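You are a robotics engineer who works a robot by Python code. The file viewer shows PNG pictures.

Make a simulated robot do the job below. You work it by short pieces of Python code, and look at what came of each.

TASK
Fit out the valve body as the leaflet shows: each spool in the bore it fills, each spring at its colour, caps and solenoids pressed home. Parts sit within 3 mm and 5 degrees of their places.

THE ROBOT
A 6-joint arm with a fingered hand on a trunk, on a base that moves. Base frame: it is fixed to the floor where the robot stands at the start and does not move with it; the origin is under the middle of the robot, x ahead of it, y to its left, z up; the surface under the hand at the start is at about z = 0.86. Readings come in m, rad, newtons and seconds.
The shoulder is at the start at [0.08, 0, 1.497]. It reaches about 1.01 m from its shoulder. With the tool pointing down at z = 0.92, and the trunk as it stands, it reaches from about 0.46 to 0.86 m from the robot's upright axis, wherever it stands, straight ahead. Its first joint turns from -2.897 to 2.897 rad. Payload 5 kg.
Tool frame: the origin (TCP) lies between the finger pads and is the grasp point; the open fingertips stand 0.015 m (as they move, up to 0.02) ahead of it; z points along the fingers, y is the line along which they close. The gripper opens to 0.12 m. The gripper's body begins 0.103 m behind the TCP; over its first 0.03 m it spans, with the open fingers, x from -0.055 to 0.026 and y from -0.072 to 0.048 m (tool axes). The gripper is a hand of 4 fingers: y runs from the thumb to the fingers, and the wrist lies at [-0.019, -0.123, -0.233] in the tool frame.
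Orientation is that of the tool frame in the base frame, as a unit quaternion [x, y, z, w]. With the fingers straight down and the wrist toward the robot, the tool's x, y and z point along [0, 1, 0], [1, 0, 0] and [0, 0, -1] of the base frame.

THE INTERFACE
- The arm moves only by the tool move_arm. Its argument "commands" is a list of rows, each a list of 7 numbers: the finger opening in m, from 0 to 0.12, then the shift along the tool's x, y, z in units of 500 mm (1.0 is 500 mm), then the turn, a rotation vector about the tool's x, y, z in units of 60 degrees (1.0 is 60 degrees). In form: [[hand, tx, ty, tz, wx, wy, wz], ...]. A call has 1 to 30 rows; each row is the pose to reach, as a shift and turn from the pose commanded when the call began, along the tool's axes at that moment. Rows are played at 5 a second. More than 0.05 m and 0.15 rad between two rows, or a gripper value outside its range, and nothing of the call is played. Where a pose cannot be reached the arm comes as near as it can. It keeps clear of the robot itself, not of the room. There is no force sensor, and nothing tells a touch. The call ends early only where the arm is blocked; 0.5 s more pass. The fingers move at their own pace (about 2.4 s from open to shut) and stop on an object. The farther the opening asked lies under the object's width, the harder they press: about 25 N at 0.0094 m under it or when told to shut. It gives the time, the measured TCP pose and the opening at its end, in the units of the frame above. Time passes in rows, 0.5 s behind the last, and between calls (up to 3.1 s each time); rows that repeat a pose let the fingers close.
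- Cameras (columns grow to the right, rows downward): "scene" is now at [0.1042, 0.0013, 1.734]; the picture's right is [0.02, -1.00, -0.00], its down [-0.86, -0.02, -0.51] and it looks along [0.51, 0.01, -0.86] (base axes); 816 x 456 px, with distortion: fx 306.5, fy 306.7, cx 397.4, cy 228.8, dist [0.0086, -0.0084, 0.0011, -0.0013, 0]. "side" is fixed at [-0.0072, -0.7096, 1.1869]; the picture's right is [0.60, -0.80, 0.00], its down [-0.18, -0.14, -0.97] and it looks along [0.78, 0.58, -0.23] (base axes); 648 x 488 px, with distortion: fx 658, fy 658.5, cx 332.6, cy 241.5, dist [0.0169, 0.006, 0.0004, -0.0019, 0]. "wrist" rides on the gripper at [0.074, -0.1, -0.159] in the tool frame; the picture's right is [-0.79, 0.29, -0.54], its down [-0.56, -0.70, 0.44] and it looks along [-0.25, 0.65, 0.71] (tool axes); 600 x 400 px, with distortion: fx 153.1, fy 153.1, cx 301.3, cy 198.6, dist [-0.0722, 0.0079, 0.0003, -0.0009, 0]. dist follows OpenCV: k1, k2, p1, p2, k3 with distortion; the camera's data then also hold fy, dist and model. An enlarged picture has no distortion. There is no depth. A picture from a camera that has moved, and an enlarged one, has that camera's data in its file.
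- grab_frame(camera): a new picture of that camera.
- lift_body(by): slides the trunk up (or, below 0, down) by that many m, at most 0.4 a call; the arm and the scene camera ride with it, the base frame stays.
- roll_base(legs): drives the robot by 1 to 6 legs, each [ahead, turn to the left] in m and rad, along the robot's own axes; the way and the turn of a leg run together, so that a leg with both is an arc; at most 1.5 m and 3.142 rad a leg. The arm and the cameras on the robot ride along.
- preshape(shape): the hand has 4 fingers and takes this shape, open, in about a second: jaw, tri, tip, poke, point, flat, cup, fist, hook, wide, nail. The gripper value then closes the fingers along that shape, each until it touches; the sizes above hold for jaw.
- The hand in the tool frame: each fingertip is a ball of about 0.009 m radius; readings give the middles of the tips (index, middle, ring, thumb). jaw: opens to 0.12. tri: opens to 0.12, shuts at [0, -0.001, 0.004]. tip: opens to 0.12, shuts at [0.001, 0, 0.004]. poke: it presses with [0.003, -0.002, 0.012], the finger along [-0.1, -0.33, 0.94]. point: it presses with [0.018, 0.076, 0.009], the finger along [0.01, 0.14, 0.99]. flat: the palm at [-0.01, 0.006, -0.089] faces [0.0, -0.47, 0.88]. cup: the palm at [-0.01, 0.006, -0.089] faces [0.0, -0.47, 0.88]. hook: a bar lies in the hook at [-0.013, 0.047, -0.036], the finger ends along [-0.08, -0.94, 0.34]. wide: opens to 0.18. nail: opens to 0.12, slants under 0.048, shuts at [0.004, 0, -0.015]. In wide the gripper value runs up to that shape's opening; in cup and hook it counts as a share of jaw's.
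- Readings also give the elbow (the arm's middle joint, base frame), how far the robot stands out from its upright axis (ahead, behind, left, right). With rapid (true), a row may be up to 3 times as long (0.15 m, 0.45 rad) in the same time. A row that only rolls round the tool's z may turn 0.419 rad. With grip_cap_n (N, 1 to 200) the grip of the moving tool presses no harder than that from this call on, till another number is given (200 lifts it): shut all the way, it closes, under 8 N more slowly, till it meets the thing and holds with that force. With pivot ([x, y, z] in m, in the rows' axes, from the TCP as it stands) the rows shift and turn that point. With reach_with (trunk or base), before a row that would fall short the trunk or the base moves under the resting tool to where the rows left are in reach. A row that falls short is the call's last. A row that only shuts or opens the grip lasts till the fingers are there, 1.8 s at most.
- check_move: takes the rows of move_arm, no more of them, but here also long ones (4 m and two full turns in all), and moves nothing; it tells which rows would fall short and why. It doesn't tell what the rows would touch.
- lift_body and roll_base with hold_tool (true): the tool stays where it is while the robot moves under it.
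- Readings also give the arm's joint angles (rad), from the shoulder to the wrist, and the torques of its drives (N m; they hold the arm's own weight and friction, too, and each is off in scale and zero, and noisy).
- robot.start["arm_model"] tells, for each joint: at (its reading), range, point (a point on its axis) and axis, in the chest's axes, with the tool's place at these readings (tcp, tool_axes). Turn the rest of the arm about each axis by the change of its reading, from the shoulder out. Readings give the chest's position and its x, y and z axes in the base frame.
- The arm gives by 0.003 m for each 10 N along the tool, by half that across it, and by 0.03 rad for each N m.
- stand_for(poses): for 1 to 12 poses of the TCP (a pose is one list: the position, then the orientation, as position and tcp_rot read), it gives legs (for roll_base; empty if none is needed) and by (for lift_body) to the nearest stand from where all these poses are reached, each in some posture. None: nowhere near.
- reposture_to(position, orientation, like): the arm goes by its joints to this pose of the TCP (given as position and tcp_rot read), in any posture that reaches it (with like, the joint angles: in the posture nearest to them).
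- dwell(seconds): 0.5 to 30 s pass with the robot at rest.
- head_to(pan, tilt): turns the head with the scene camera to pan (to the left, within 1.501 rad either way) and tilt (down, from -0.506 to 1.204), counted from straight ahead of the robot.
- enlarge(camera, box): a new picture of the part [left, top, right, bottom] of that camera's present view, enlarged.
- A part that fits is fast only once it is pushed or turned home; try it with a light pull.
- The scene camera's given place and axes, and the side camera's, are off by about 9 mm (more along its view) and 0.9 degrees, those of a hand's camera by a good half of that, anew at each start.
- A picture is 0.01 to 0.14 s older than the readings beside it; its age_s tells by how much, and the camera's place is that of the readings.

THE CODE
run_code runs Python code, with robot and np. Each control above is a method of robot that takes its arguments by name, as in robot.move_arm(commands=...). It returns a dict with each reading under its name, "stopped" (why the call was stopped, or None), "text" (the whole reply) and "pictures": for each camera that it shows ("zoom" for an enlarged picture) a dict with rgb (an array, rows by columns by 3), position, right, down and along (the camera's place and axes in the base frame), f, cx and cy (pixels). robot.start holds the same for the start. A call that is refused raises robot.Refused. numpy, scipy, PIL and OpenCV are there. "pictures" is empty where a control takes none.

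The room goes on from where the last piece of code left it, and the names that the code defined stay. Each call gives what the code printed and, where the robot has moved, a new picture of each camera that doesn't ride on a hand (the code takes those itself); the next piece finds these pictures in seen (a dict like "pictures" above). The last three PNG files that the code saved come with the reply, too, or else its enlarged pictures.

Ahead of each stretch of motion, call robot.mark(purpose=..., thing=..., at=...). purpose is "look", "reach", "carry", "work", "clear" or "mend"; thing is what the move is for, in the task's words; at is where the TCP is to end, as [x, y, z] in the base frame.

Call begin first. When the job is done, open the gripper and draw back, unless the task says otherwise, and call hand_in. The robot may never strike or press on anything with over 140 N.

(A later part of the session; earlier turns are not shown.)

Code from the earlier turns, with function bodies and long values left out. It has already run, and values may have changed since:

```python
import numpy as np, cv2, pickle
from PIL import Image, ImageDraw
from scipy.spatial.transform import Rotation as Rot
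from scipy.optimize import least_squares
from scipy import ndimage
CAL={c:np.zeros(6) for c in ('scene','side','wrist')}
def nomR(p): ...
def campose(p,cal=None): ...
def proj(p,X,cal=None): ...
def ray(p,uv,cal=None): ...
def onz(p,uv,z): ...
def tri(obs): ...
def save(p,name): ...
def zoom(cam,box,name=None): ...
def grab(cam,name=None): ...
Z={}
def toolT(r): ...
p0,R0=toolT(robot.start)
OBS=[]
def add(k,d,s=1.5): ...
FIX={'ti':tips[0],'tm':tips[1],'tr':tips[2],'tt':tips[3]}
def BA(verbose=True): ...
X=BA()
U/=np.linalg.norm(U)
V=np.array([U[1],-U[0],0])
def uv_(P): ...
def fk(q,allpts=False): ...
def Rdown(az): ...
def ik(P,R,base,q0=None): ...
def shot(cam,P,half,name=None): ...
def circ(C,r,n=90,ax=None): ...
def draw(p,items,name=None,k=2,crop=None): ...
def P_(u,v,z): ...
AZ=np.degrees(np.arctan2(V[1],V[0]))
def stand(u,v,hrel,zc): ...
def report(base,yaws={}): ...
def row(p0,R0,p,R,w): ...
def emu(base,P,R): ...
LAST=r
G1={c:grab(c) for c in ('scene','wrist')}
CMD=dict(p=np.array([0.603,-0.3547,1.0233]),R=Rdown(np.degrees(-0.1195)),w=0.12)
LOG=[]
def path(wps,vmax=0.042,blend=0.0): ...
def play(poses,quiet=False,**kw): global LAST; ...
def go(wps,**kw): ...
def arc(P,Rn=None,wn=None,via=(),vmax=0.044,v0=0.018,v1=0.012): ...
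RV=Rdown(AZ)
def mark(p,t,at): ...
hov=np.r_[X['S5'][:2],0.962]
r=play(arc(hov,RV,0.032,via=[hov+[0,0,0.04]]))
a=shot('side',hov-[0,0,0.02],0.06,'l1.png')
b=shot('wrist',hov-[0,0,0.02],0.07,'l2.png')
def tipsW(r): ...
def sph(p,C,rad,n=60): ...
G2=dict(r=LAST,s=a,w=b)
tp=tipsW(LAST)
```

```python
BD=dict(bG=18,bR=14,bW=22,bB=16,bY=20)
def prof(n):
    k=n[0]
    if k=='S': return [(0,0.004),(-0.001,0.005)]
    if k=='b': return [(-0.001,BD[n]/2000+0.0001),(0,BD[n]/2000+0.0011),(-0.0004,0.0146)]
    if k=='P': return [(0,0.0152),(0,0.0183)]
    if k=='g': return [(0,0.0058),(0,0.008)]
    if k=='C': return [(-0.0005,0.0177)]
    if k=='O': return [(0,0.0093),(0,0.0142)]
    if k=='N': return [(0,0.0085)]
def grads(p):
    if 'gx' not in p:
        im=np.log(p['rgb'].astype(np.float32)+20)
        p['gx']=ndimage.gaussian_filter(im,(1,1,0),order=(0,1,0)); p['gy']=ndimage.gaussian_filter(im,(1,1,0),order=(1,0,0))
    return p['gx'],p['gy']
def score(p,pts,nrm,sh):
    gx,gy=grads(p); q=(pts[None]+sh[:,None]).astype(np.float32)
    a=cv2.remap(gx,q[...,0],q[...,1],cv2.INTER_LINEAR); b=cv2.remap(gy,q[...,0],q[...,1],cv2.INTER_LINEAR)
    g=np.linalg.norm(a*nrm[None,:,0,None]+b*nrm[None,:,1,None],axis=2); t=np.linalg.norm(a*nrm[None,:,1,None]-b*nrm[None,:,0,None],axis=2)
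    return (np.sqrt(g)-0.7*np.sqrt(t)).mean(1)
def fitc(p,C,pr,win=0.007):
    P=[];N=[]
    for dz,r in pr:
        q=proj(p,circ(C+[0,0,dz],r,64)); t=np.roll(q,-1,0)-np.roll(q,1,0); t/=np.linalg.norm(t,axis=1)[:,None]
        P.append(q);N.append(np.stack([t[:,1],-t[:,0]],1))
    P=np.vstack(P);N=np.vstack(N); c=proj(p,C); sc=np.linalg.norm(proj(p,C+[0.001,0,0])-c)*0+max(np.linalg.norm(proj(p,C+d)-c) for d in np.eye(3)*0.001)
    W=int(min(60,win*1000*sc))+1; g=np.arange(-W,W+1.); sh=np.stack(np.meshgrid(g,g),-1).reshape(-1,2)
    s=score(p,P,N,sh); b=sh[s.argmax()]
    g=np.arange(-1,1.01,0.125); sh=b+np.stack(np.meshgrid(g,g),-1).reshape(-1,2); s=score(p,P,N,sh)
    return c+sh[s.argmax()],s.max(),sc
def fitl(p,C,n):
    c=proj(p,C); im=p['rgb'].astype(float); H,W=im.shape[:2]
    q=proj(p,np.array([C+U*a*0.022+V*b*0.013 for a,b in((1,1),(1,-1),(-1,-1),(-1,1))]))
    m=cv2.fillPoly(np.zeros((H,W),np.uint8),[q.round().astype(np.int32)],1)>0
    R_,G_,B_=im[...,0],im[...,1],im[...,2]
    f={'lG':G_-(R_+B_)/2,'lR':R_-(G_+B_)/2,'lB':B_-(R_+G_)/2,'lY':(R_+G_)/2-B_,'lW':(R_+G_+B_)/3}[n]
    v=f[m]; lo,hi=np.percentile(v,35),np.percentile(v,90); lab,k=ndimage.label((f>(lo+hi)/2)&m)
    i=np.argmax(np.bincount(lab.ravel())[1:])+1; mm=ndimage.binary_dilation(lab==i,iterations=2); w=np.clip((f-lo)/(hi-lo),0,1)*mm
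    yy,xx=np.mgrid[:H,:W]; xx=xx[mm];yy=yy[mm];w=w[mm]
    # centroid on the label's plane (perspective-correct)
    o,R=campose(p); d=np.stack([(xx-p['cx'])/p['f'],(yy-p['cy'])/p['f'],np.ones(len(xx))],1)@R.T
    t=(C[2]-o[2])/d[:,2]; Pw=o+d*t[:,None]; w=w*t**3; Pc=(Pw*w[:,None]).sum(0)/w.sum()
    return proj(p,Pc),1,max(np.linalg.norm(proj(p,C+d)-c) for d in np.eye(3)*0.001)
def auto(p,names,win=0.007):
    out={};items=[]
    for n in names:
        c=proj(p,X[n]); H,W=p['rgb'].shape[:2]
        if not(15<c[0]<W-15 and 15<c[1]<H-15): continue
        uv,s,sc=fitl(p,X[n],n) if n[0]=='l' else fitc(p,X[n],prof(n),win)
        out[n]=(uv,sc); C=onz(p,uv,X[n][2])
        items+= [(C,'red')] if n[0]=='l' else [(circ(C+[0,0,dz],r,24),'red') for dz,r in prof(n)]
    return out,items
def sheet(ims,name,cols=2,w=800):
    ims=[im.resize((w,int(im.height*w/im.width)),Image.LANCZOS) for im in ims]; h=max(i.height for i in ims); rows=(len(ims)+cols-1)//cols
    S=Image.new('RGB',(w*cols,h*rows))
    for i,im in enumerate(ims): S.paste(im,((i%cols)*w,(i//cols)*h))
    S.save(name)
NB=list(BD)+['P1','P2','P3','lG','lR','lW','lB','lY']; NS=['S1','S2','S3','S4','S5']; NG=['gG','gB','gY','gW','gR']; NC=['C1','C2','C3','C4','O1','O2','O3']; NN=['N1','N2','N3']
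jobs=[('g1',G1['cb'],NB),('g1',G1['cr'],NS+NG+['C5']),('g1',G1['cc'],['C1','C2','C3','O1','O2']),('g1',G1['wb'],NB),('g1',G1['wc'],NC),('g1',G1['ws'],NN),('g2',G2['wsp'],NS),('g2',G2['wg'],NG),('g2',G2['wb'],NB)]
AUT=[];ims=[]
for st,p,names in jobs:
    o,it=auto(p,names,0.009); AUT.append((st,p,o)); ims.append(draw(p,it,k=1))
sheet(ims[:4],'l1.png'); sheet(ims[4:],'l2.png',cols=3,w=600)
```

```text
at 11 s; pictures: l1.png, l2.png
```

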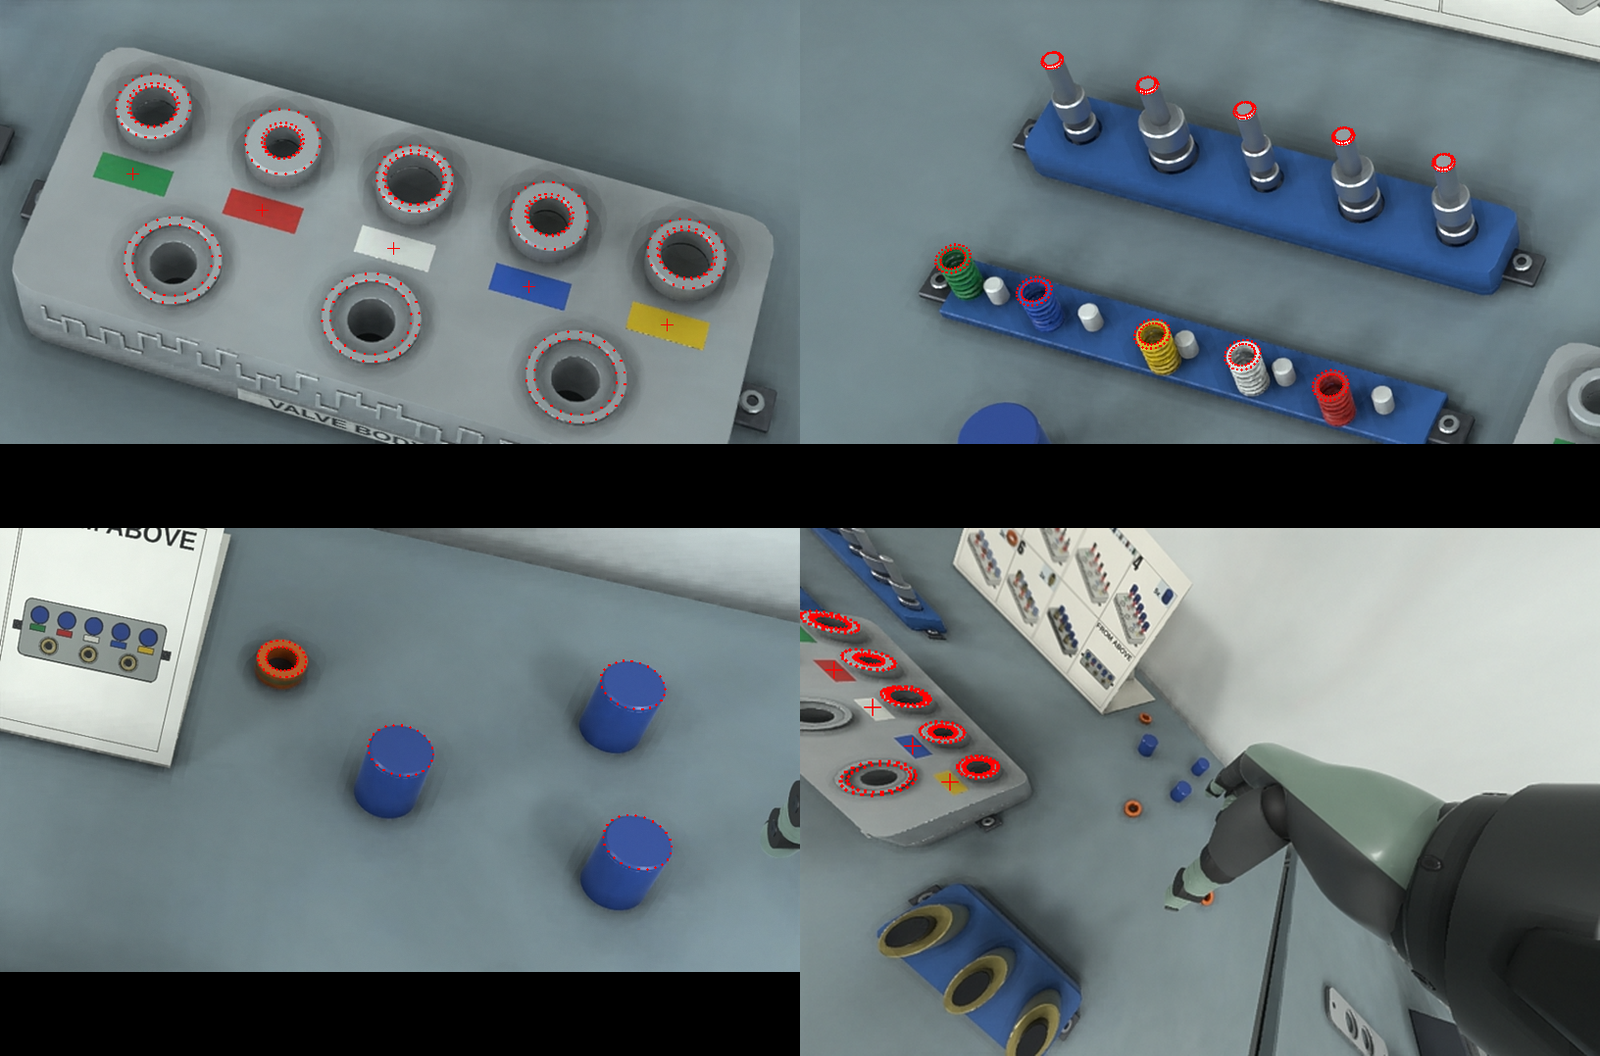

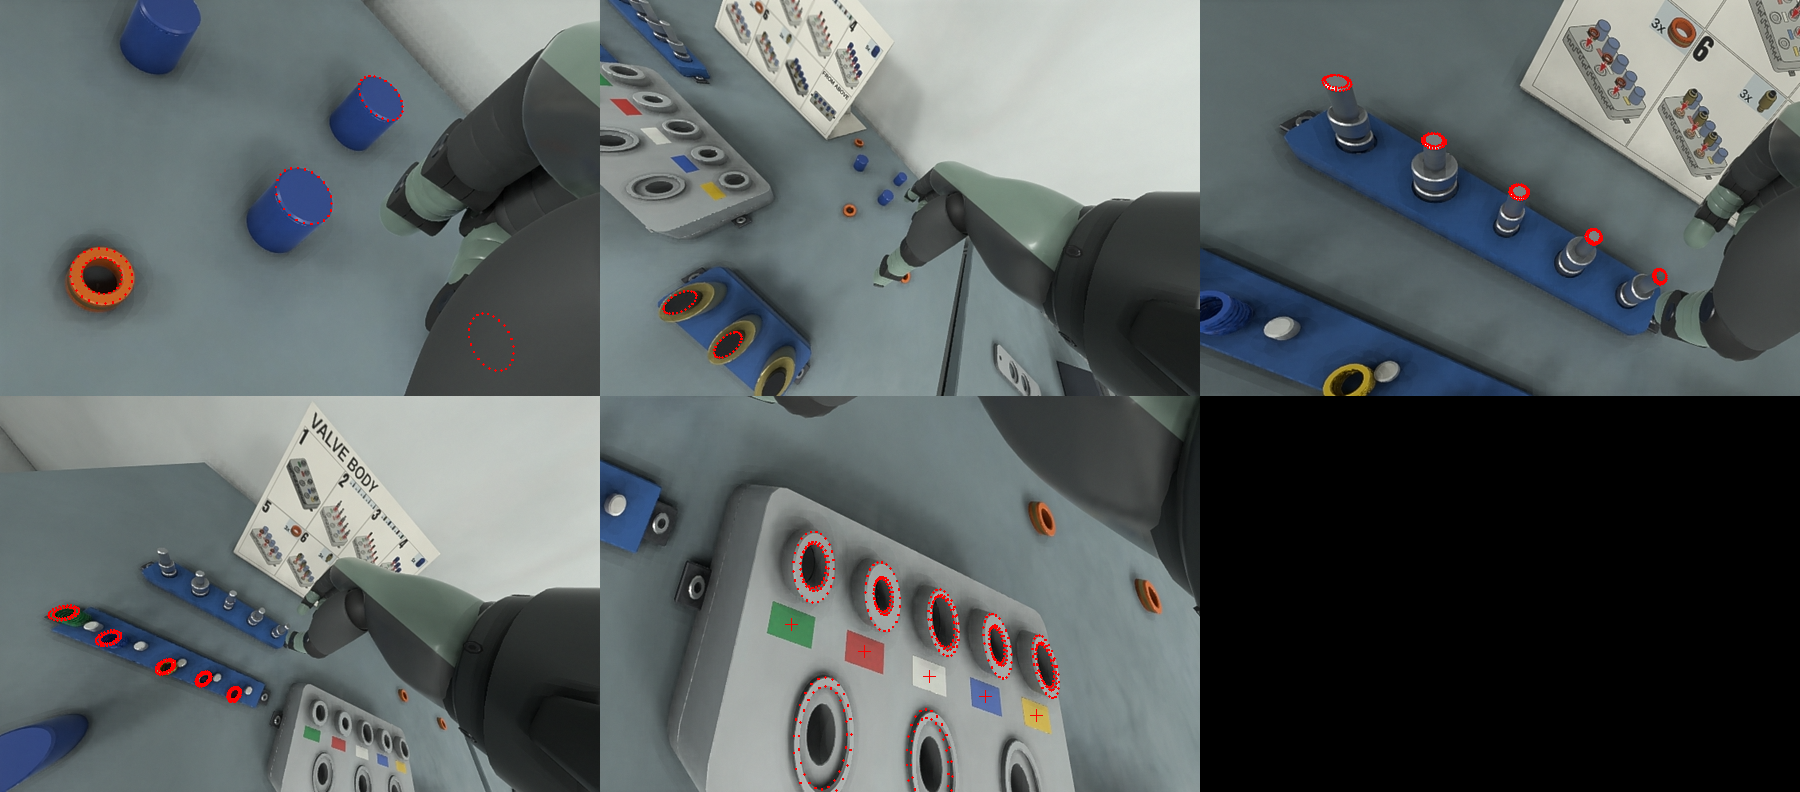

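```python
OB=[] # (name or fixed point, stop, pic, uv, sigma_px)
def addauto(st,p,o,skip=()):
    for n,(uv,sc) in o.items():
        if n in skip: continue
        OB.append((n,st,p,uv,max(0.5,sc*(0.15 if n[0]=='l' else 0.3))))
for st,p,o in AUT: addauto(st,p,o,skip=('C4',) if p is G1['wc'] else ())
for k,names in (('c_b',NB),('c_sp',NS),('cr',NG+['C5']),('cs',NN),('cc',['C1','C2','C3','O1','O2']),('wb',NB),('ws',NN),('wc',['C1','C2','C3','O1','O2']),('sb',NB[5:]),('sc',['O2','O3','C1','C2','C3','C4'])):
    o,_=auto(Z[k],names,0.002); addauto('g0',Z[k],o)
for n,p,uv,s in OBS:
    if n in FIX:
        if n!='tt' and p['cam']!='wrist': OB.append((FIX[n],'g0',p,uv,4))
    elif (p is Z['sb'] and n[0]=='b') or p is Z['sr'] or p is Z['ss']: OB.append((n,'g0',p,uv,1.2))
G2['cc']=shot('scene',(X['C3']+X['O3'])/2,0.24); G2['cn']=shot('scene',X['N2'],0.12)
o,it=auto(G2['cc'],NC,0.006); addauto('g2',G2['cc'],o); i1=draw(G2['cc'],it,k=1)
o,it=auto(G2['cn'],NN,0.006); addauto('g2',G2['cn'],o); i2=draw(G2['cn'],it,k=1)
o,it=auto(G2['w'],['S4','S5'],0.008); addauto('g2',G2['w'],o)
OB.append((tp[0],'g2',G2['s'],np.array([454.3,151.3]),2)); OB.append((tp[3],'g2',G2['s'],np.array([199,170.]),4)); OB.append((tp[0],'g2',G2['w'],np.array([362.3,87.3]),1.5))
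TCP={'g0':p0,'g1':toolT(G1['r'])[0],'g2':toolT(G2['r'])[0]}
PERT={}
from scipy.sparse import lil_matrix
def BA2(verbose=True,show=None):
    names=sorted({o[0] for o in OB if isinstance(o[0],str)})
    cams=['scene','side','wrist']
    keys=sorted({(o[1],'wrist') for o in OB if o[2]['cam']=='wrist' or not isinstance(o[0],str)}|{(o[1],'scene') for o in OB if o[2]['cam']=='scene'})
    sig={'scene':[.006,.006,.009,.01,.01,.01],'side':[.006,.006,.009,.01,.01,.01],'wrist':[.004,.004,.005,.006,.006,.006]}
    psig={'wrist':[.0007]*3+[.0015]*3,'scene':[.0007]*3+[.001]*3}
    n0=18+6*len(keys); ki={k:i for i,k in enumerate(keys)}; ni={n:i for i,n in enumerate(names)}
    for o in OB:
        if 'R0' not in o[2]: o[2]['R0']=nomR(o[2])
    R0s=np.array([o[2]['R0'] for o in OB]); O0=np.array([o[2]['position'] for o in OB]); ci=np.array([cams.index(o[2]['cam']) for o in OB])
    pk=np.array([ki.get((o[1],o[2]['cam']),-1) for o in OB]); isn=np.array([isinstance(o[0],str) for o in OB])
    xi=np.array([ni[o[0]] if isinstance(o[0],str) else 0 for o in OB]); fx=np.array([np.zeros(3) if isinstance(o[0],str) else o[0] for o in OB]); tk=np.array([-1 if isinstance(o[0],str) else ki[(o[1],'wrist')] for o in OB])
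    piv=np.array([TCP[o[1]] if o[2]['cam']=='wrist' else o[2]['position'] for o in OB]); tpiv=np.array([TCP[o[1]] for o in OB])
    xy=np.array([[(o[3][0]-o[2]['cx'])/o[2]['f'],(o[3][1]-o[2]['cy'])/o[2]['f']] for o in OB]); wt=np.array([o[2]['f']/o[4] for o in OB])
    groups=[[ni[n] for n in names if n[0]==g] for g in 'bPlSgNCO']
    def res(x):
        cal=x[:18].reshape(3,6); pe=np.vstack([x[18:n0].reshape(-1,6),np.zeros(6)]); Pn=x[n0:].reshape(-1,3)
        Rc=Rot.from_rotvec(cal[:,3:]).as_matrix()[ci]; Rp=Rot.from_rotvec(pe[:,3:]).as_matrix()
        o=O0+np.einsum('nij,nj->ni',R0s,cal[ci,:3]); o=piv+np.einsum('nij,nj->ni',Rp[pk],o-piv)+pe[pk,:3]; R=Rp[pk]@R0s@Rc
        Pf=tpiv+np.einsum('nij,nj->ni',Rp[tk],fx-tpiv)+pe[tk,:3]
        P=np.where(isn[:,None],Pn[xi],Pf); q=np.einsum('nji,nj->ni',R,P-o)
        r=[((q[:,:2]/q[:,2:]-xy)*wt[:,None]).ravel()]+[cal[i]/sig[c] for i,c in enumerate(cams)]+[pe[i]/psig[k[1]] for i,k in enumerate(keys)]
        for g in groups: r.append((Pn[g,2]-Pn[g,2].mean())/0.0001)
        return np.concatenate(r)
    x0=np.concatenate([CAL[c] for c in cams]+[PERT.get(k,np.zeros(6)) for k in keys]+[X[n] for n in names])
    s=least_squares(res,x0,x_scale=0.001,loss='soft_l1',f_scale=2)
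    for i,c in enumerate(cams): CAL[c]=s.x[6*i:6*i+6]
    for i,k in enumerate(keys): PERT[k]=s.x[18+6*i:24+6*i]
    sd=np.sqrt(np.diag(np.linalg.inv(s.jac.T@s.jac)))
    for i,n in enumerate(names): X[n]=s.x[n0+3*i:n0+3*i+3]
    print('cost',s.cost,len(s.fun))
    if verbose:
        print(CAL); print(sd[:18].reshape(3,6))
        for k in keys: print(k,PERT[k])
        for i,n in enumerate(names):
            if show is None or n[0] in show: print(n,uv_(X[n]),sd[n0+3*i:n0+3*i+3])
        e=s.fun[:2*len(OB)].reshape(-1,2)
        for o,ee in zip(OB,e):
            if np.abs(ee).max()>2.5 or not isinstance(o[0],str): print(o[0],o[1],o[2]['cam'],ee)
BA2(); sheet([i1,i2],'l1.png')
```

```text
cost 48.68343760599435 422
{'scene': array([-0.0078, -0.0104, -0.0091,  0.0012, -0.0093, -0.0065]), 'side': array([-0.0047, -0.0015,  0.0067,  0.0045,  0.0005, -0.0067]), 'wrist': array([ 0.0011, -0.0043,  0.0008,  0.0054, -0.0054,  0.0043])}
[[0.0017 0.0023 0.0016 0.0024 0.0017 0.0017]
 [0.0016 0.0013 0.0017 0.0014 0.0016 0.0022]
 [0.0006 0.0006 0.0006 0.0022 0.0019 0.0015]]
('g0', 'scene') [ 0.0003  0.0004  0.     -0.     -0.0001 -0.0001]
('g0', 'wrist') [ 0.0009 -0.0003 -0.0001 -0.0003 -0.0008 -0.0001]
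('g1', 'scene') [-0.0002 -0.0002  0.0001  0.      0.0001  0.0006]
('g1', 'wrist') [-0.001  -0.      0.0005  0.0001  0.0007  0.0001]
('g2', 'scene') [-0.0001 -0.     -0.      0.      0.     -0.0004]
('g2', 'wrist') [ 0.0001  0.0001 -0.0005  0.0009 -0.0002  0.0003]
C1 [0.0927 0.8521 0.901 ] [0.0008 0.0006 0.0008]
C2 [-0.0245  0.9389  0.901 ] [0.001  0.0007 0.0008]
C3 [-0.0385  0.829   0.901 ] [0.0008 0.0006 0.0008]
C4 [-0.1797  0.8551  0.901 ] [0.0011 0.0008 0.0008]
C5 [0.6036 0.5108 0.901 ] [0.0012 0.0012 0.0008]
N1 [0.0183 0.507  0.9348] [0.0008 0.0007 0.0008]
N2 [-0.0437  0.5071  0.9348] [0.0008 0.0007 0.0008]
N3 [-0.1057  0.5073  0.9348] [0.0008 0.0008 0.0008]
O1 [0.1693 0.9242 0.8708] [0.0011 0.0007 0.0007]
O2 [-0.0015  0.7255  0.8708] [0.0008 0.0006 0.0007]
O3 [-0.2173  0.7101  0.8708] [0.001  0.0008 0.0007]
P1 [0.3259 0.5456 0.908 ] [0.0007 0.0008 0.0007]
P2 [0.2463 0.5461 0.908 ] [0.0007 0.0007 0.0007]
P3 [0.1661 0.5464 0.908 ] [0.0007 0.0007 0.0007]
S1 [0.6601 0.6893 0.9336] [0.0011 0.0011 0.0007]
S2 [0.6104 0.6895 0.9336] [0.001  0.001  0.0007]
S3 [0.5604 0.6897 0.9336] [0.0009 0.0009 0.0007]
S4 [0.5105 0.6899 0.9336] [0.0008 0.0009 0.0007]
S5 [0.4607 0.6901 0.9336] [0.0008 0.0008 0.0007]
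bB [0.1922 0.6039 0.9179] [0.0007 0.0007 0.0007]
bG [0.3538 0.6034 0.9179] [0.0007 0.0008 0.0007]
bR [0.2999 0.6036 0.9179] [0.0007 0.0007 0.0007]
bW [0.2461 0.6037 0.9179] [0.0007 0.0007 0.0007]
bY [0.1383 0.6041 0.9179] [0.0007 0.0007 0.0007]
gB [0.6318 0.5904 0.8897] [0.001  0.0011 0.0007]
gG [0.677  0.5952 0.8897] [0.0011 0.0011 0.0007]
gR [0.4795 0.5859 0.8897] [0.0009 0.0009 0.0007]
gW [0.5243 0.5884 0.8897] [0.0009 0.0009 0.0007]
gY [0.5687 0.5859 0.8897] [0.001  0.001  0.0007]
lB [0.1923 0.578  0.9061] [0.0007 0.0007 0.0007]
lG [0.3537 0.5775 0.9061] [0.0007 0.0008 0.0007]
lR [0.2999 0.5777 0.9061] [0.0007 0.0007 0.0007]
lW [0.2463 0.5776 0.9062] [0.0007 0.0007 0.0007]
lY [0.1382 0.5782 0.9061] [0.0007 0.0007 0.0007]
P3 g1 wrist [-5.3526 -2.5957]
P2 g2 wrist [3.6024 2.3469]
[ 0.5856 -0.3651  1.0937] g0 side [0.9658 0.5683]
[ 0.5863 -0.3873  1.0937] g0 side [ 0.9596 -0.5465]
[ 0.5872 -0.4084  1.0987] g0 side [ 0.7783 -0.7797]
[ 0.5856 -0.3651  1.0937] g0 scene [0.6159 0.4908]
[0.8379 0.1393 0.9576] g2 side [-0.0579 -0.2693]
[0.7901 0.1586 0.959 ] g2 side [ 0.0031 -0.4091]
[0.8379 0.1393 0.9576] g2 wrist [-1.7531 -0.1541]
at 11 s; pictures: l1.png
```

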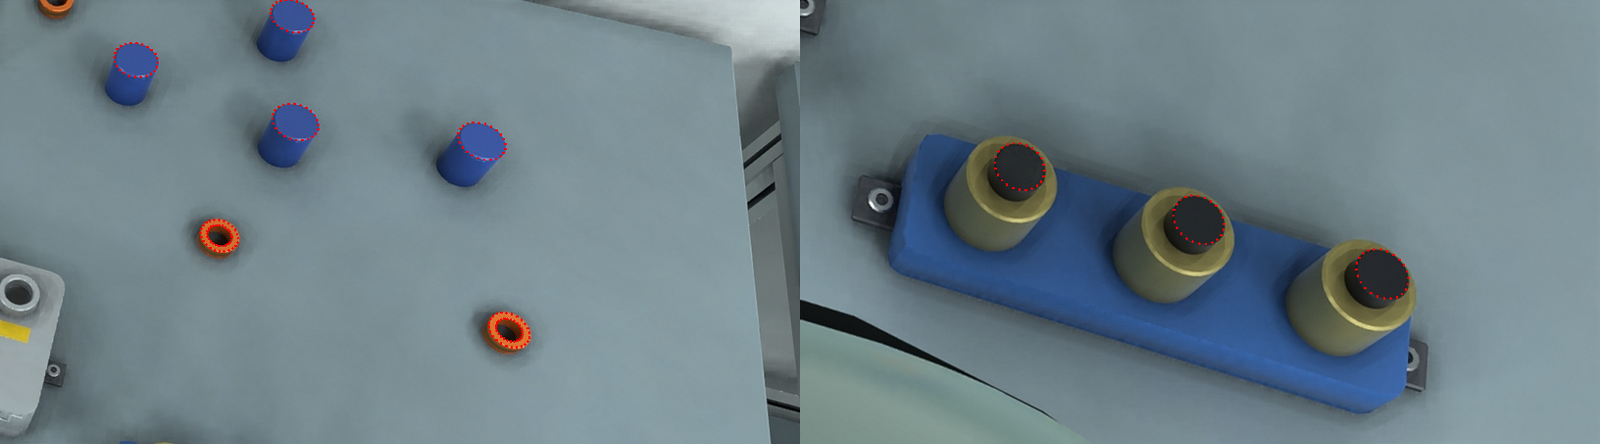

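```python
OFF=TCP['g2']+PERT[('g2','wrist')][:3]-CMD['p']; print(OFF)   # true minus commanded
PIN=np.array([0.0007,-0.0005,0.004])   # pinch centre in tool frame
def tcp_for(C,R=RV): return np.array(C)-R@PIN-OFF
def shut(w=0.0,n=1): return [(CMD['p'].copy(),CMD['R'].copy(),w)]*n
g=tcp_for(X['S5']-[0,0,0.008])
mark('reach','spool',g)
ps=path([(g+[0,0,0.014],None,0.028,0.02),(g,None,0.026,0.008)])
r=play(ps+[(g,RV,0.0)],grip_cap_n=12); print(r['fingertips'],r['width'])
def look(P,half=0.045,extra=None,name='l1.png',cams=('side','wrist')):
    ps=[shot(c,np.array(P),half) for c in cams]
    sheet([draw(p,extra(p) if extra else [],k=2) for p in ps],name,cols=len(ps),w=760); return ps
def fing(p):
    tp=tipsW(LAST); return [(sph(p,tp[0],0.0085,30),'red'),(sph(p,tp[3],0.010,30),'red')]
a,b=look(X['S5']-[0,0,0.015],extra=lambda p:fing(p)+[(circ(X['S5']-[0,0,0.026],0.009,30),'yellow')])
```

```text
[ 0.0016  0.0005 -0.0004]
t 13.5 cmd uvz [0.4589 0.6893 0.93  ] err uvz mm [ 0.2  1.4 -0.4] rot [ 0.002  0.001 -0.002] w 0.0055 stopped None
[[0.0035, 0.0115, 0.0054], [-0.0112, -0.0053, -0.0601], [-0.0318, -0.0076, -0.0703], [0.0001, -0.0108, 0.0033]] 0.0055
at 14 s; pictures: scene, side, l1.png
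```

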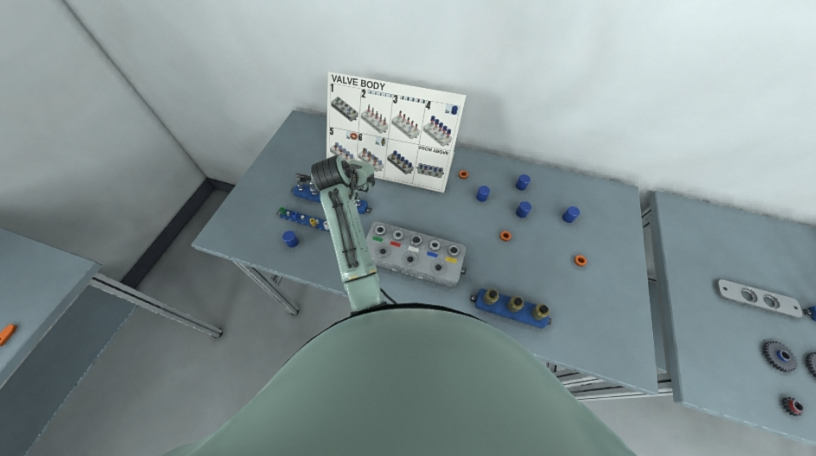

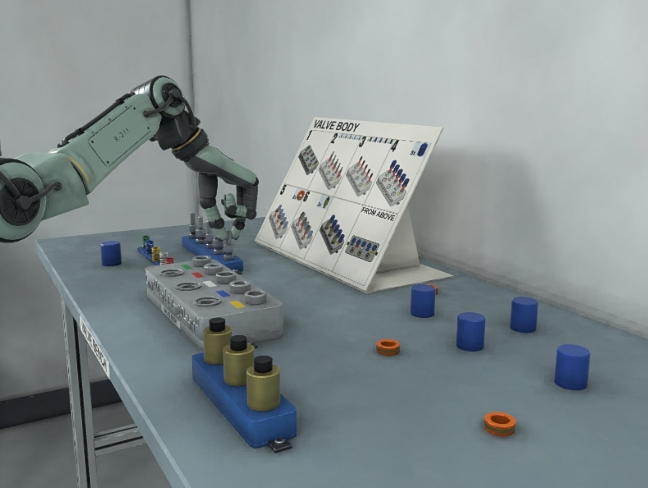

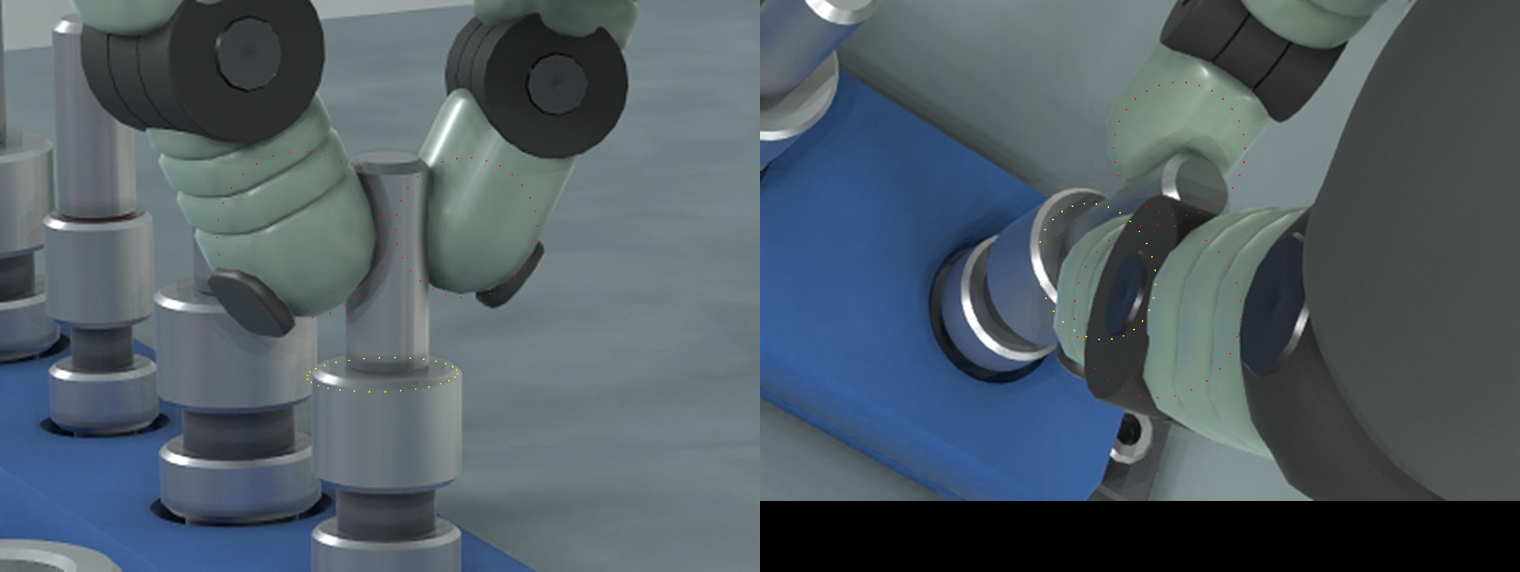

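```python
h=tcp_for(np.r_[X['bG'][:2],0.988])
mark('carry','spool',h-[0,0,0.045])
ps=path([(g+[0,0,0.008],None,None,0.008),(g+[0,0,0.02],None,None,0.012)])
sv=dict(CMD); CMD.update(p=ps[-1][0]); ps+=arc(h,via=[g+[0,0,0.085],np.r_[h[:2],g[2]+0.085]]); CMD.update(sv)
r=play(ps); print(r['fingertips'],r['width'])
a,b=look(X['bG']+[0,0,0.03],0.07,extra=lambda p:fing(p)+[(circ(X['bG'],0.0146,40),'yellow')])
grab('wrist','l2.png');
```

```text
t 15.8 cmd uvz [0.352  0.6026 0.9924] err uvz mm [-0.2 -1.3 -1.5] rot [ 0.002  0.001 -0.002] w 0.0048 stopped None
[[0.0016, 0.0121, 0.0051], [-0.0117, -0.0018, -0.0695], [-0.0333, -0.0053, -0.0778], [0.0001, -0.0108, 0.0033]] 0.0048
at 16 s; pictures: scene, side, l1.png, l2.png
```

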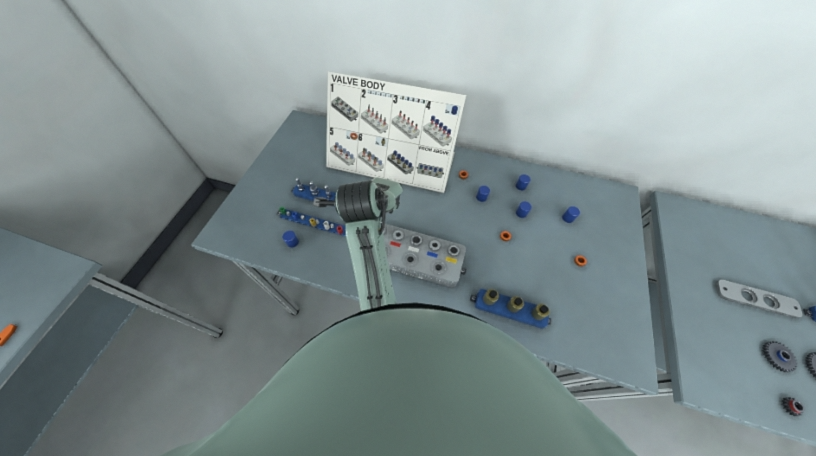

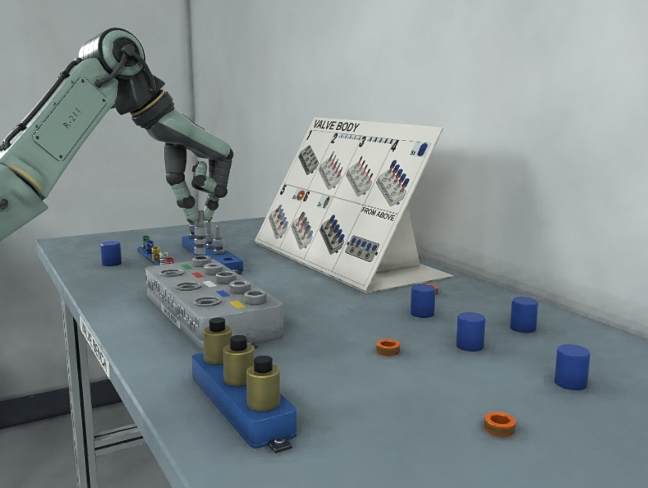

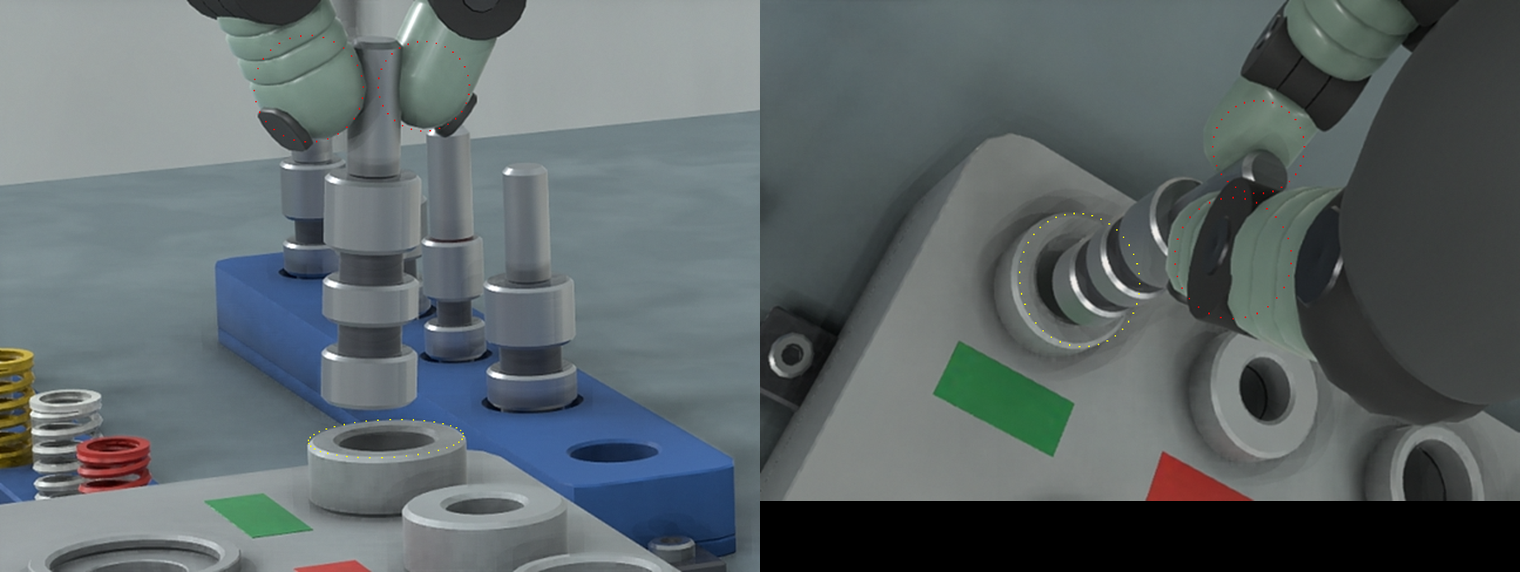

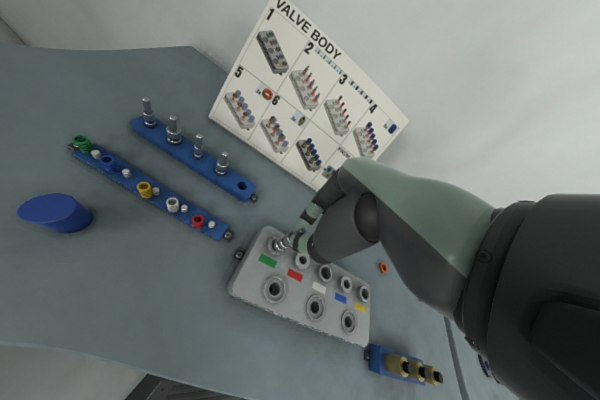

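```python
from scipy.optimize import minimize
HID=set()   # features that are gone or covered
def localize(names,verbose=False):
    """pose correction of the wrist camera at this stop, from fixed features"""
    obs=[]; Fp=grab('wrist'); tcp=toolT(LAST)[0]; pm,Rm=toolT(LAST)
    for n in names:
        if n in HID: continue
        c=proj(Fp,X[n]); o,R=campose(Fp)
        if (X[n]-o)@R[:,2]<0.03 or not(25<c[0]<575 and 20<c[1]<380): continue
        if cv2.pointPolygonTest(HAND,(float(c[0]),float(c[1])),True)>-14: continue
        p=shot('wrist',X[n],0.05); uv,s,sc=fitl(p,X[n],n) if n[0]=='l' else fitc(p,X[n],prof(n),0.004)
        obs.append((n,p,uv,sc*(0.15 if n[0]=='l' else 0.3)))
    def corr(p,x):
        q={k:v for k,v in p.items() if k not in('gx','gy')}; Rp=Rot.from_rotvec(x[3:]).as_matrix()
        q['position']=tcp+Rp@(np.array(p['position'])-tcp)+x[:3]; q['R0']=Rp@nomR(p); return q
    def f(x): return np.concatenate([(proj(corr(p,x),X[n])-uv)/s for n,p,uv,s in obs]+[x[:3]/0.001,x[3:]/0.002])
    s=least_squares(f,np.zeros(6),x_scale=0.001,loss='cauchy',f_scale=2); x=s.x
    e=np.linalg.norm(s.fun[:2*len(obs)].reshape(-1,2),axis=1)
    true=tcp+x[:3]
    print('loc',{o[0]:round(float(k),1) for o,k in zip(obs,e)},'corr',np.round(x*1000,1),'true-cmd uvz mm',np.round(uv_(true-CMD['p'])*1000,1))
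    return dict(x=x,true=true,corr=lambda p:corr(p,x),obs=obs,e=e,tcp=tcp)
HAND=np.array([[300,215],[345,155],[420,170],[500,205],[520,195],[600,190],[600,400],[540,400],[460,315],[430,300],[385,250],[330,275],[288,262],[288,235]],np.float32)
def axR(t): return Rot.from_rotvec([-t[1],t[0],0]).as_matrix()   # t = lean of the axis in x, y
def solid_edges(p,B,t,pro,hmax=1,hmin=-1):
    """pro: list of (h,r) up the outline; returns visible edge points (3D, local) and tangents"""
    R=axR(t); o=R.T@(campose(p)[0]-B); P=[];Tn=[]; pro=np.array(pro,float)
    a=np.linspace(0,2*np.pi,48,endpoint=False); ca,sa=np.cos(a),np.sin(a)
    for h,r in pro:
        P.append(np.stack([r*ca,r*sa,h+0*a],1)); Tn.append(np.stack([-sa,ca,0*a],1))
    az=np.arctan2(o[1],o[0]); D=np.hypot(o[0],o[1])
    for (h0,r0),(h1,r1) in zip(pro,pro[1:]):
        if h1-h0>0.002:
            for sg in(1,-1):
                an=az+sg*np.arccos(r0/D); hh=np.arange(h0+0.0004,h1,0.0005)
                P.append(np.stack([r0*np.cos(an)+0*hh,r0*np.sin(an)+0*hh,hh],1)); Tn.append(np.tile([0,0,1.],(len(hh),1)))
    P=np.vstack(P);Tn=np.vstack(Tn); d=o-P; d/=np.linalg.norm(d,axis=1)[:,None]
    Q=P[:,None]+d[:,None]*np.arange(0.0005,0.06,0.0005)[None,:,None]
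    rr=np.interp(Q[...,2],pro[:,0]+np.arange(len(pro))*1e-9,pro[:,1],left=0,right=0)
    vis=~((np.hypot(Q[...,0],Q[...,1])<rr-0.0001)&(Q[...,2]>pro[0,0]+1e-4)&(Q[...,2]<pro[-1,0]-1e-4)).any(1)&(P[:,2]<=hmax)&(P[:,2]>=hmin)
    return P[vis],Tn[vis]
def fit_solid(ps,B0,t0,pro,hmax,sB=(0.003,0.003,0.002),sT=0.05,hmin=None,n=400):
    hmin=hmin or [-1]*len(ps)
    B0=np.array(B0,float); x=np.r_[B0,t0]; sc=np.r_[sB,sT,sT]; rng=np.random.default_rng(0); x00=x.copy()
    for it in range(2):
        E=[solid_edges(p,x[:3],x[3:],pro,hm,hn) for p,hm,hn in zip(ps,hmax,hmin)]
        def f(y):
            R=axR(y[3:]); s=0
            for p,(P,Tn) in zip(ps,E):
                q=proj(p,y[:3]+P@R.T); t=proj(p,y[:3]+(P+Tn*1e-4)@R.T)-q; t/=np.linalg.norm(t,axis=1)[:,None]
                s+=score(p,q,np.stack([t[:,1],-t[:,0]],1),np.zeros((1,2)))[0]
            return -s+0.0005*(((y-x00)/sc)**2).sum()
        C=[x]+([x+sc*rng.normal(size=5)*0.7 for _ in range(n)] if it==0 else []); v=np.array([f(c) for c in C]); best=None
        for i in np.argsort(v)[:6]:
            s=minimize(lambda z:f(C[i]+z*sc),np.zeros(5),method='Nelder-Mead',options=dict(initial_simplex=np.vstack([np.zeros(5),np.eye(5)*0.25]),xatol=0.005,fatol=1e-5,maxfev=400))
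            if best is None or s.fun<best[0]: best=(s.fun,C[i]+s.x*sc)
        x=best[1]
    return x[:3],x[3:],-best[0]
def ov(p,B,t,pro,hm=1,step=2):
    P,_=solid_edges(p,B,t,pro,hm); return (B+P[::step]@axR(t).T,'red')
def spoolpro(d):
    r=d/2000; c=0.001; k=r-0.003; pr=[]
    for a,b in ((0,0.010),(0.0168,0.024),(0.0305,0.044)):
        pr+=([(a,k)] if a>0 else [])+[(a,r-c),(a+c,r),(b-c,r),(b,r-c)]+([(b,k)] if b<0.04 else [])
    return pr+[(0.044,0.005),(0.069,0.005),(0.070,0.004)]
STATIC=NB+NS+NG
HID|={'S5','bG'}
L=localize(STATIC)
ps=[shot('side',X['bG']+[0,0,0.03],0.06),L['corr'](shot('wrist',X['bG']+[0,0,0.025],0.045))]
B,t,s=fit_solid(ps,X['bG']+[0,0,0.006],[0,0],spoolpro(18),[0.05,0.03]); print('bottom-bore uvz mm',uv_(B-X['bG'])*1000,'lean uv deg',np.degrees(uv_(np.r_[t,0])),s)
sheet([draw(p,[ov(p,B,t,spoolpro(18)),(circ(X['bG'],0.0146,40),'yellow')]) for p in ps],'l1.png',w=900)
```

```text
loc {'bB': 0.2, 'bY': 0.2, 'P1': 0.7, 'P2': 0.4, 'P3': 0.5, 'lG': 0.5, 'lW': 0.5, 'lB': 0.3, 'lY': 0.6, 'S1': 0.2, 'S2': 0.1, 'S3': 0.8, 'S4': 0.7, 'gG': 0.3, 'gB': 0.5, 'gY': 1.0, 'gW': 1.0, 'gR': 0.3} corr [ 0.1 -1.1  0.2 -0.1  0.4  2.8] true-cmd uvz mm [-1.2 -0.7 -1.3]
bottom-bore uvz mm [-0.639  -3.4227  8.0206] lean uv deg [-0.0641  3.4422  0.    ] 0.5456586405879544
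at 16 s; pictures: l1.png
```

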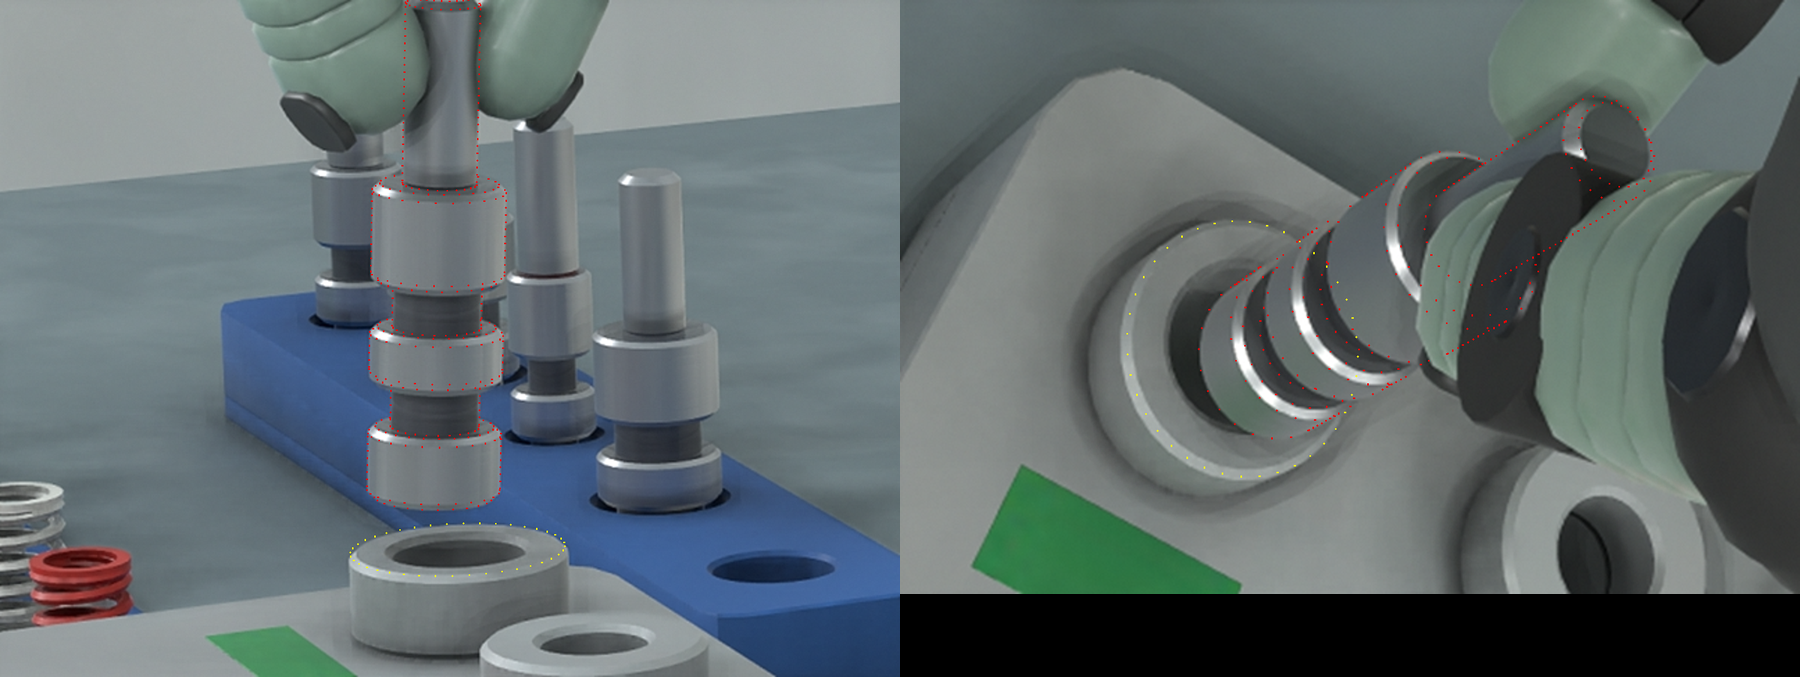

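```python
def righted(B,t,Bnew):
    """tool pose that puts the held part's foot B (lean t) upright at Bnew"""
    Q=axR(t).T
    return np.array(Bnew)+Q@(CMD['p']-B),Q@CMD['R']
Pn,Rn=righted(B,t,X['bG']+[0,0,0.002])
r=go([(Pn,Rn,None,0.005)]); print(r['fingertips'],r['width'])
def measure(tgt,pro,B0,hmax,dz=0.025,name='l1.png',t0=(0,0),ring=0.0146,half=(0.06,0.045),**kw):
    global L,PS
    L=localize(STATIC)
    PS=[shot('side',tgt+[0,0,dz+0.005],half[0]),L['corr'](shot('wrist',tgt+[0,0,dz],half[1]))]
    B,t,s=fit_solid(PS,B0,t0,pro,hmax,**kw); print('foot-target uvz mm',np.round(uv_(B-tgt)*1000,1),'lean uv deg',np.round(np.degrees(uv_(np.r_[t,0]))[:2],1),round(s,3))
    sheet([draw(p,[ov(p,B,t,pro),(circ(tgt,ring,40),'yellow')]) for p in PS],name,w=640)
    return B,t
B,t=measure(X['bG'],spoolpro(18),X['bG']+[0,0,0.002],[0.05,0.03])
```

```text
t 16.7 cmd uvz [0.3527 0.602  0.9864] err uvz mm [-0.7 -0.4 -1. ] rot [0.004 0.002 0.001] w 0.0048 stopped None
[[0.0016, 0.0121, 0.0051], [-0.0117, -0.0018, -0.0695], [-0.0333, -0.0053, -0.0778], [0.0001, -0.0108, 0.0033]] 0.0048
loc {'bB': 0.7, 'bY': 0.4, 'P1': 0.5, 'P2': 0.8, 'P3': 0.4, 'lG': 0.9, 'lW': 0.7, 'lB': 0.7, 'lY': 0.4, 'S1': 0.3, 'S2': 0.4, 'S3': 0.7, 'S4': 0.7, 'gG': 0.5, 'gB': 0.2, 'gY': 0.7, 'gW': 1.1, 'gR': 0.6} corr [ 0.  -0.5  0.7  1.6 -0.7  0.1] true-cmd uvz mm [-1.1 -0.2 -0.3]
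foot-target uvz mm [ 0.1 -0.   3. ] lean uv deg [0.2 0.2] 0.581
at 17 s; pictures: scene, side, l1.png
```

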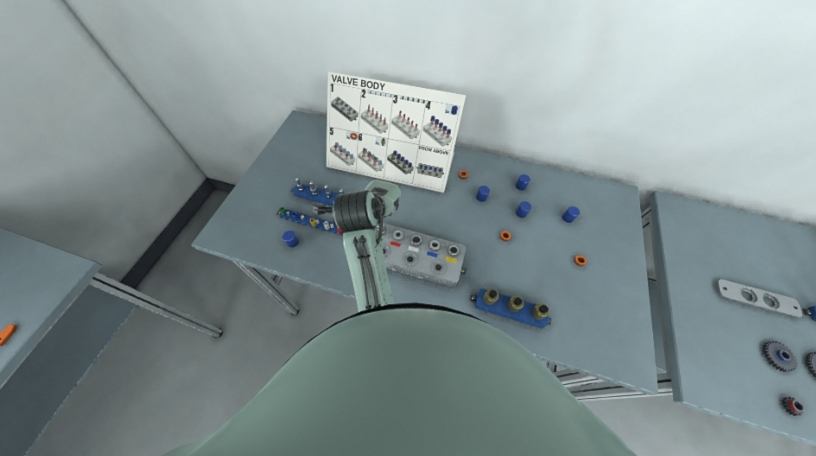

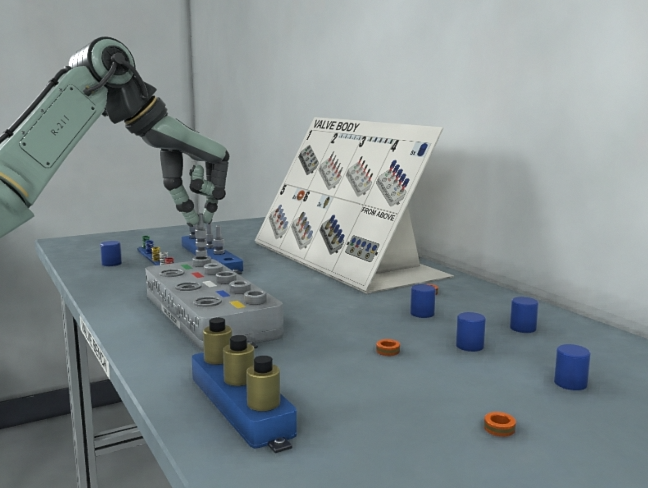

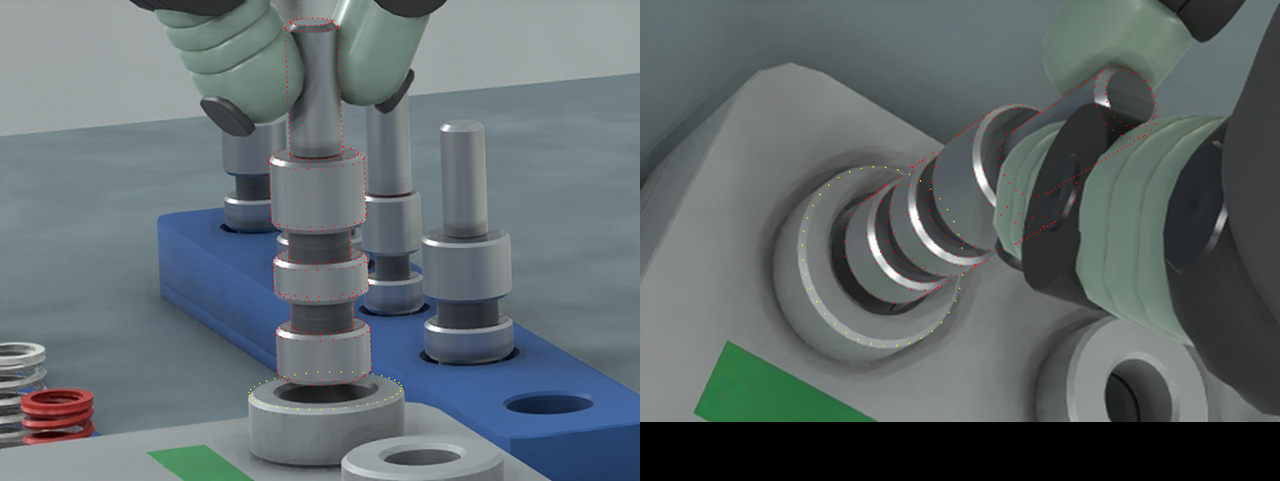

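```python
p1=CMD['p'].copy()
r=go([(p1-[0,0,0.006],None,None,0.003),(p1-[0,0,0.014],None,None,0.004)]); print(r['fingertips'],r['width'],r['joint torques'])
a=shot('side',X['bG']+[0,0,0.02],0.05)
ft=np.array(r['fingertips'])
if abs(r['width']-0.0048)<0.0012 and abs(ft[0,2]-0.0051)<0.0012 and r['position'][2]-CMD['p'][2]<0.0015:
    r=go([(p1-[0,0,0.040],None,None,0.009),(p1-[0,0,0.047],None,None,0.004)]); print(r['fingertips'],r['width'],r['joint torques'])
b=shot('side',X['bG']+[0,0,0.02],0.05)
sheet([draw(a,[]),draw(b,[])],'l1.png',w=640)
```

```text
t 17.8 cmd uvz [0.3527 0.602  0.9724] err uvz mm [-0.1  0.8  0.3] rot [0.004 0.002 0.001] w 0.0048 stopped None
[[0.0016, 0.0121, 0.0051], [-0.0117, -0.0018, -0.0695], [-0.0333, -0.0053, -0.0778], [0.0001, -0.0108, 0.0033]] 0.0048 [-0.15, 10.05, -0.28, 6.57, -0.53, 2.05, 0.03]
t 19.3 cmd uvz [0.3527 0.602  0.9394] err uvz mm [ 1.1 -0.2  0.8] rot [ 0.004  0.003 -0.002] w 0.0062 stopped None
[[0.0027, 0.0126, 0.0047], [-0.0111, -0.0026, -0.0692], [-0.0333, -0.0053, -0.0778], [0.0009, -0.0111, 0.0026]] 0.0062 [-0.93, 9.5, -0.25, 6.5, 0.35, 2.28, 0.09]
at 19 s; pictures: scene, side, l1.png
```

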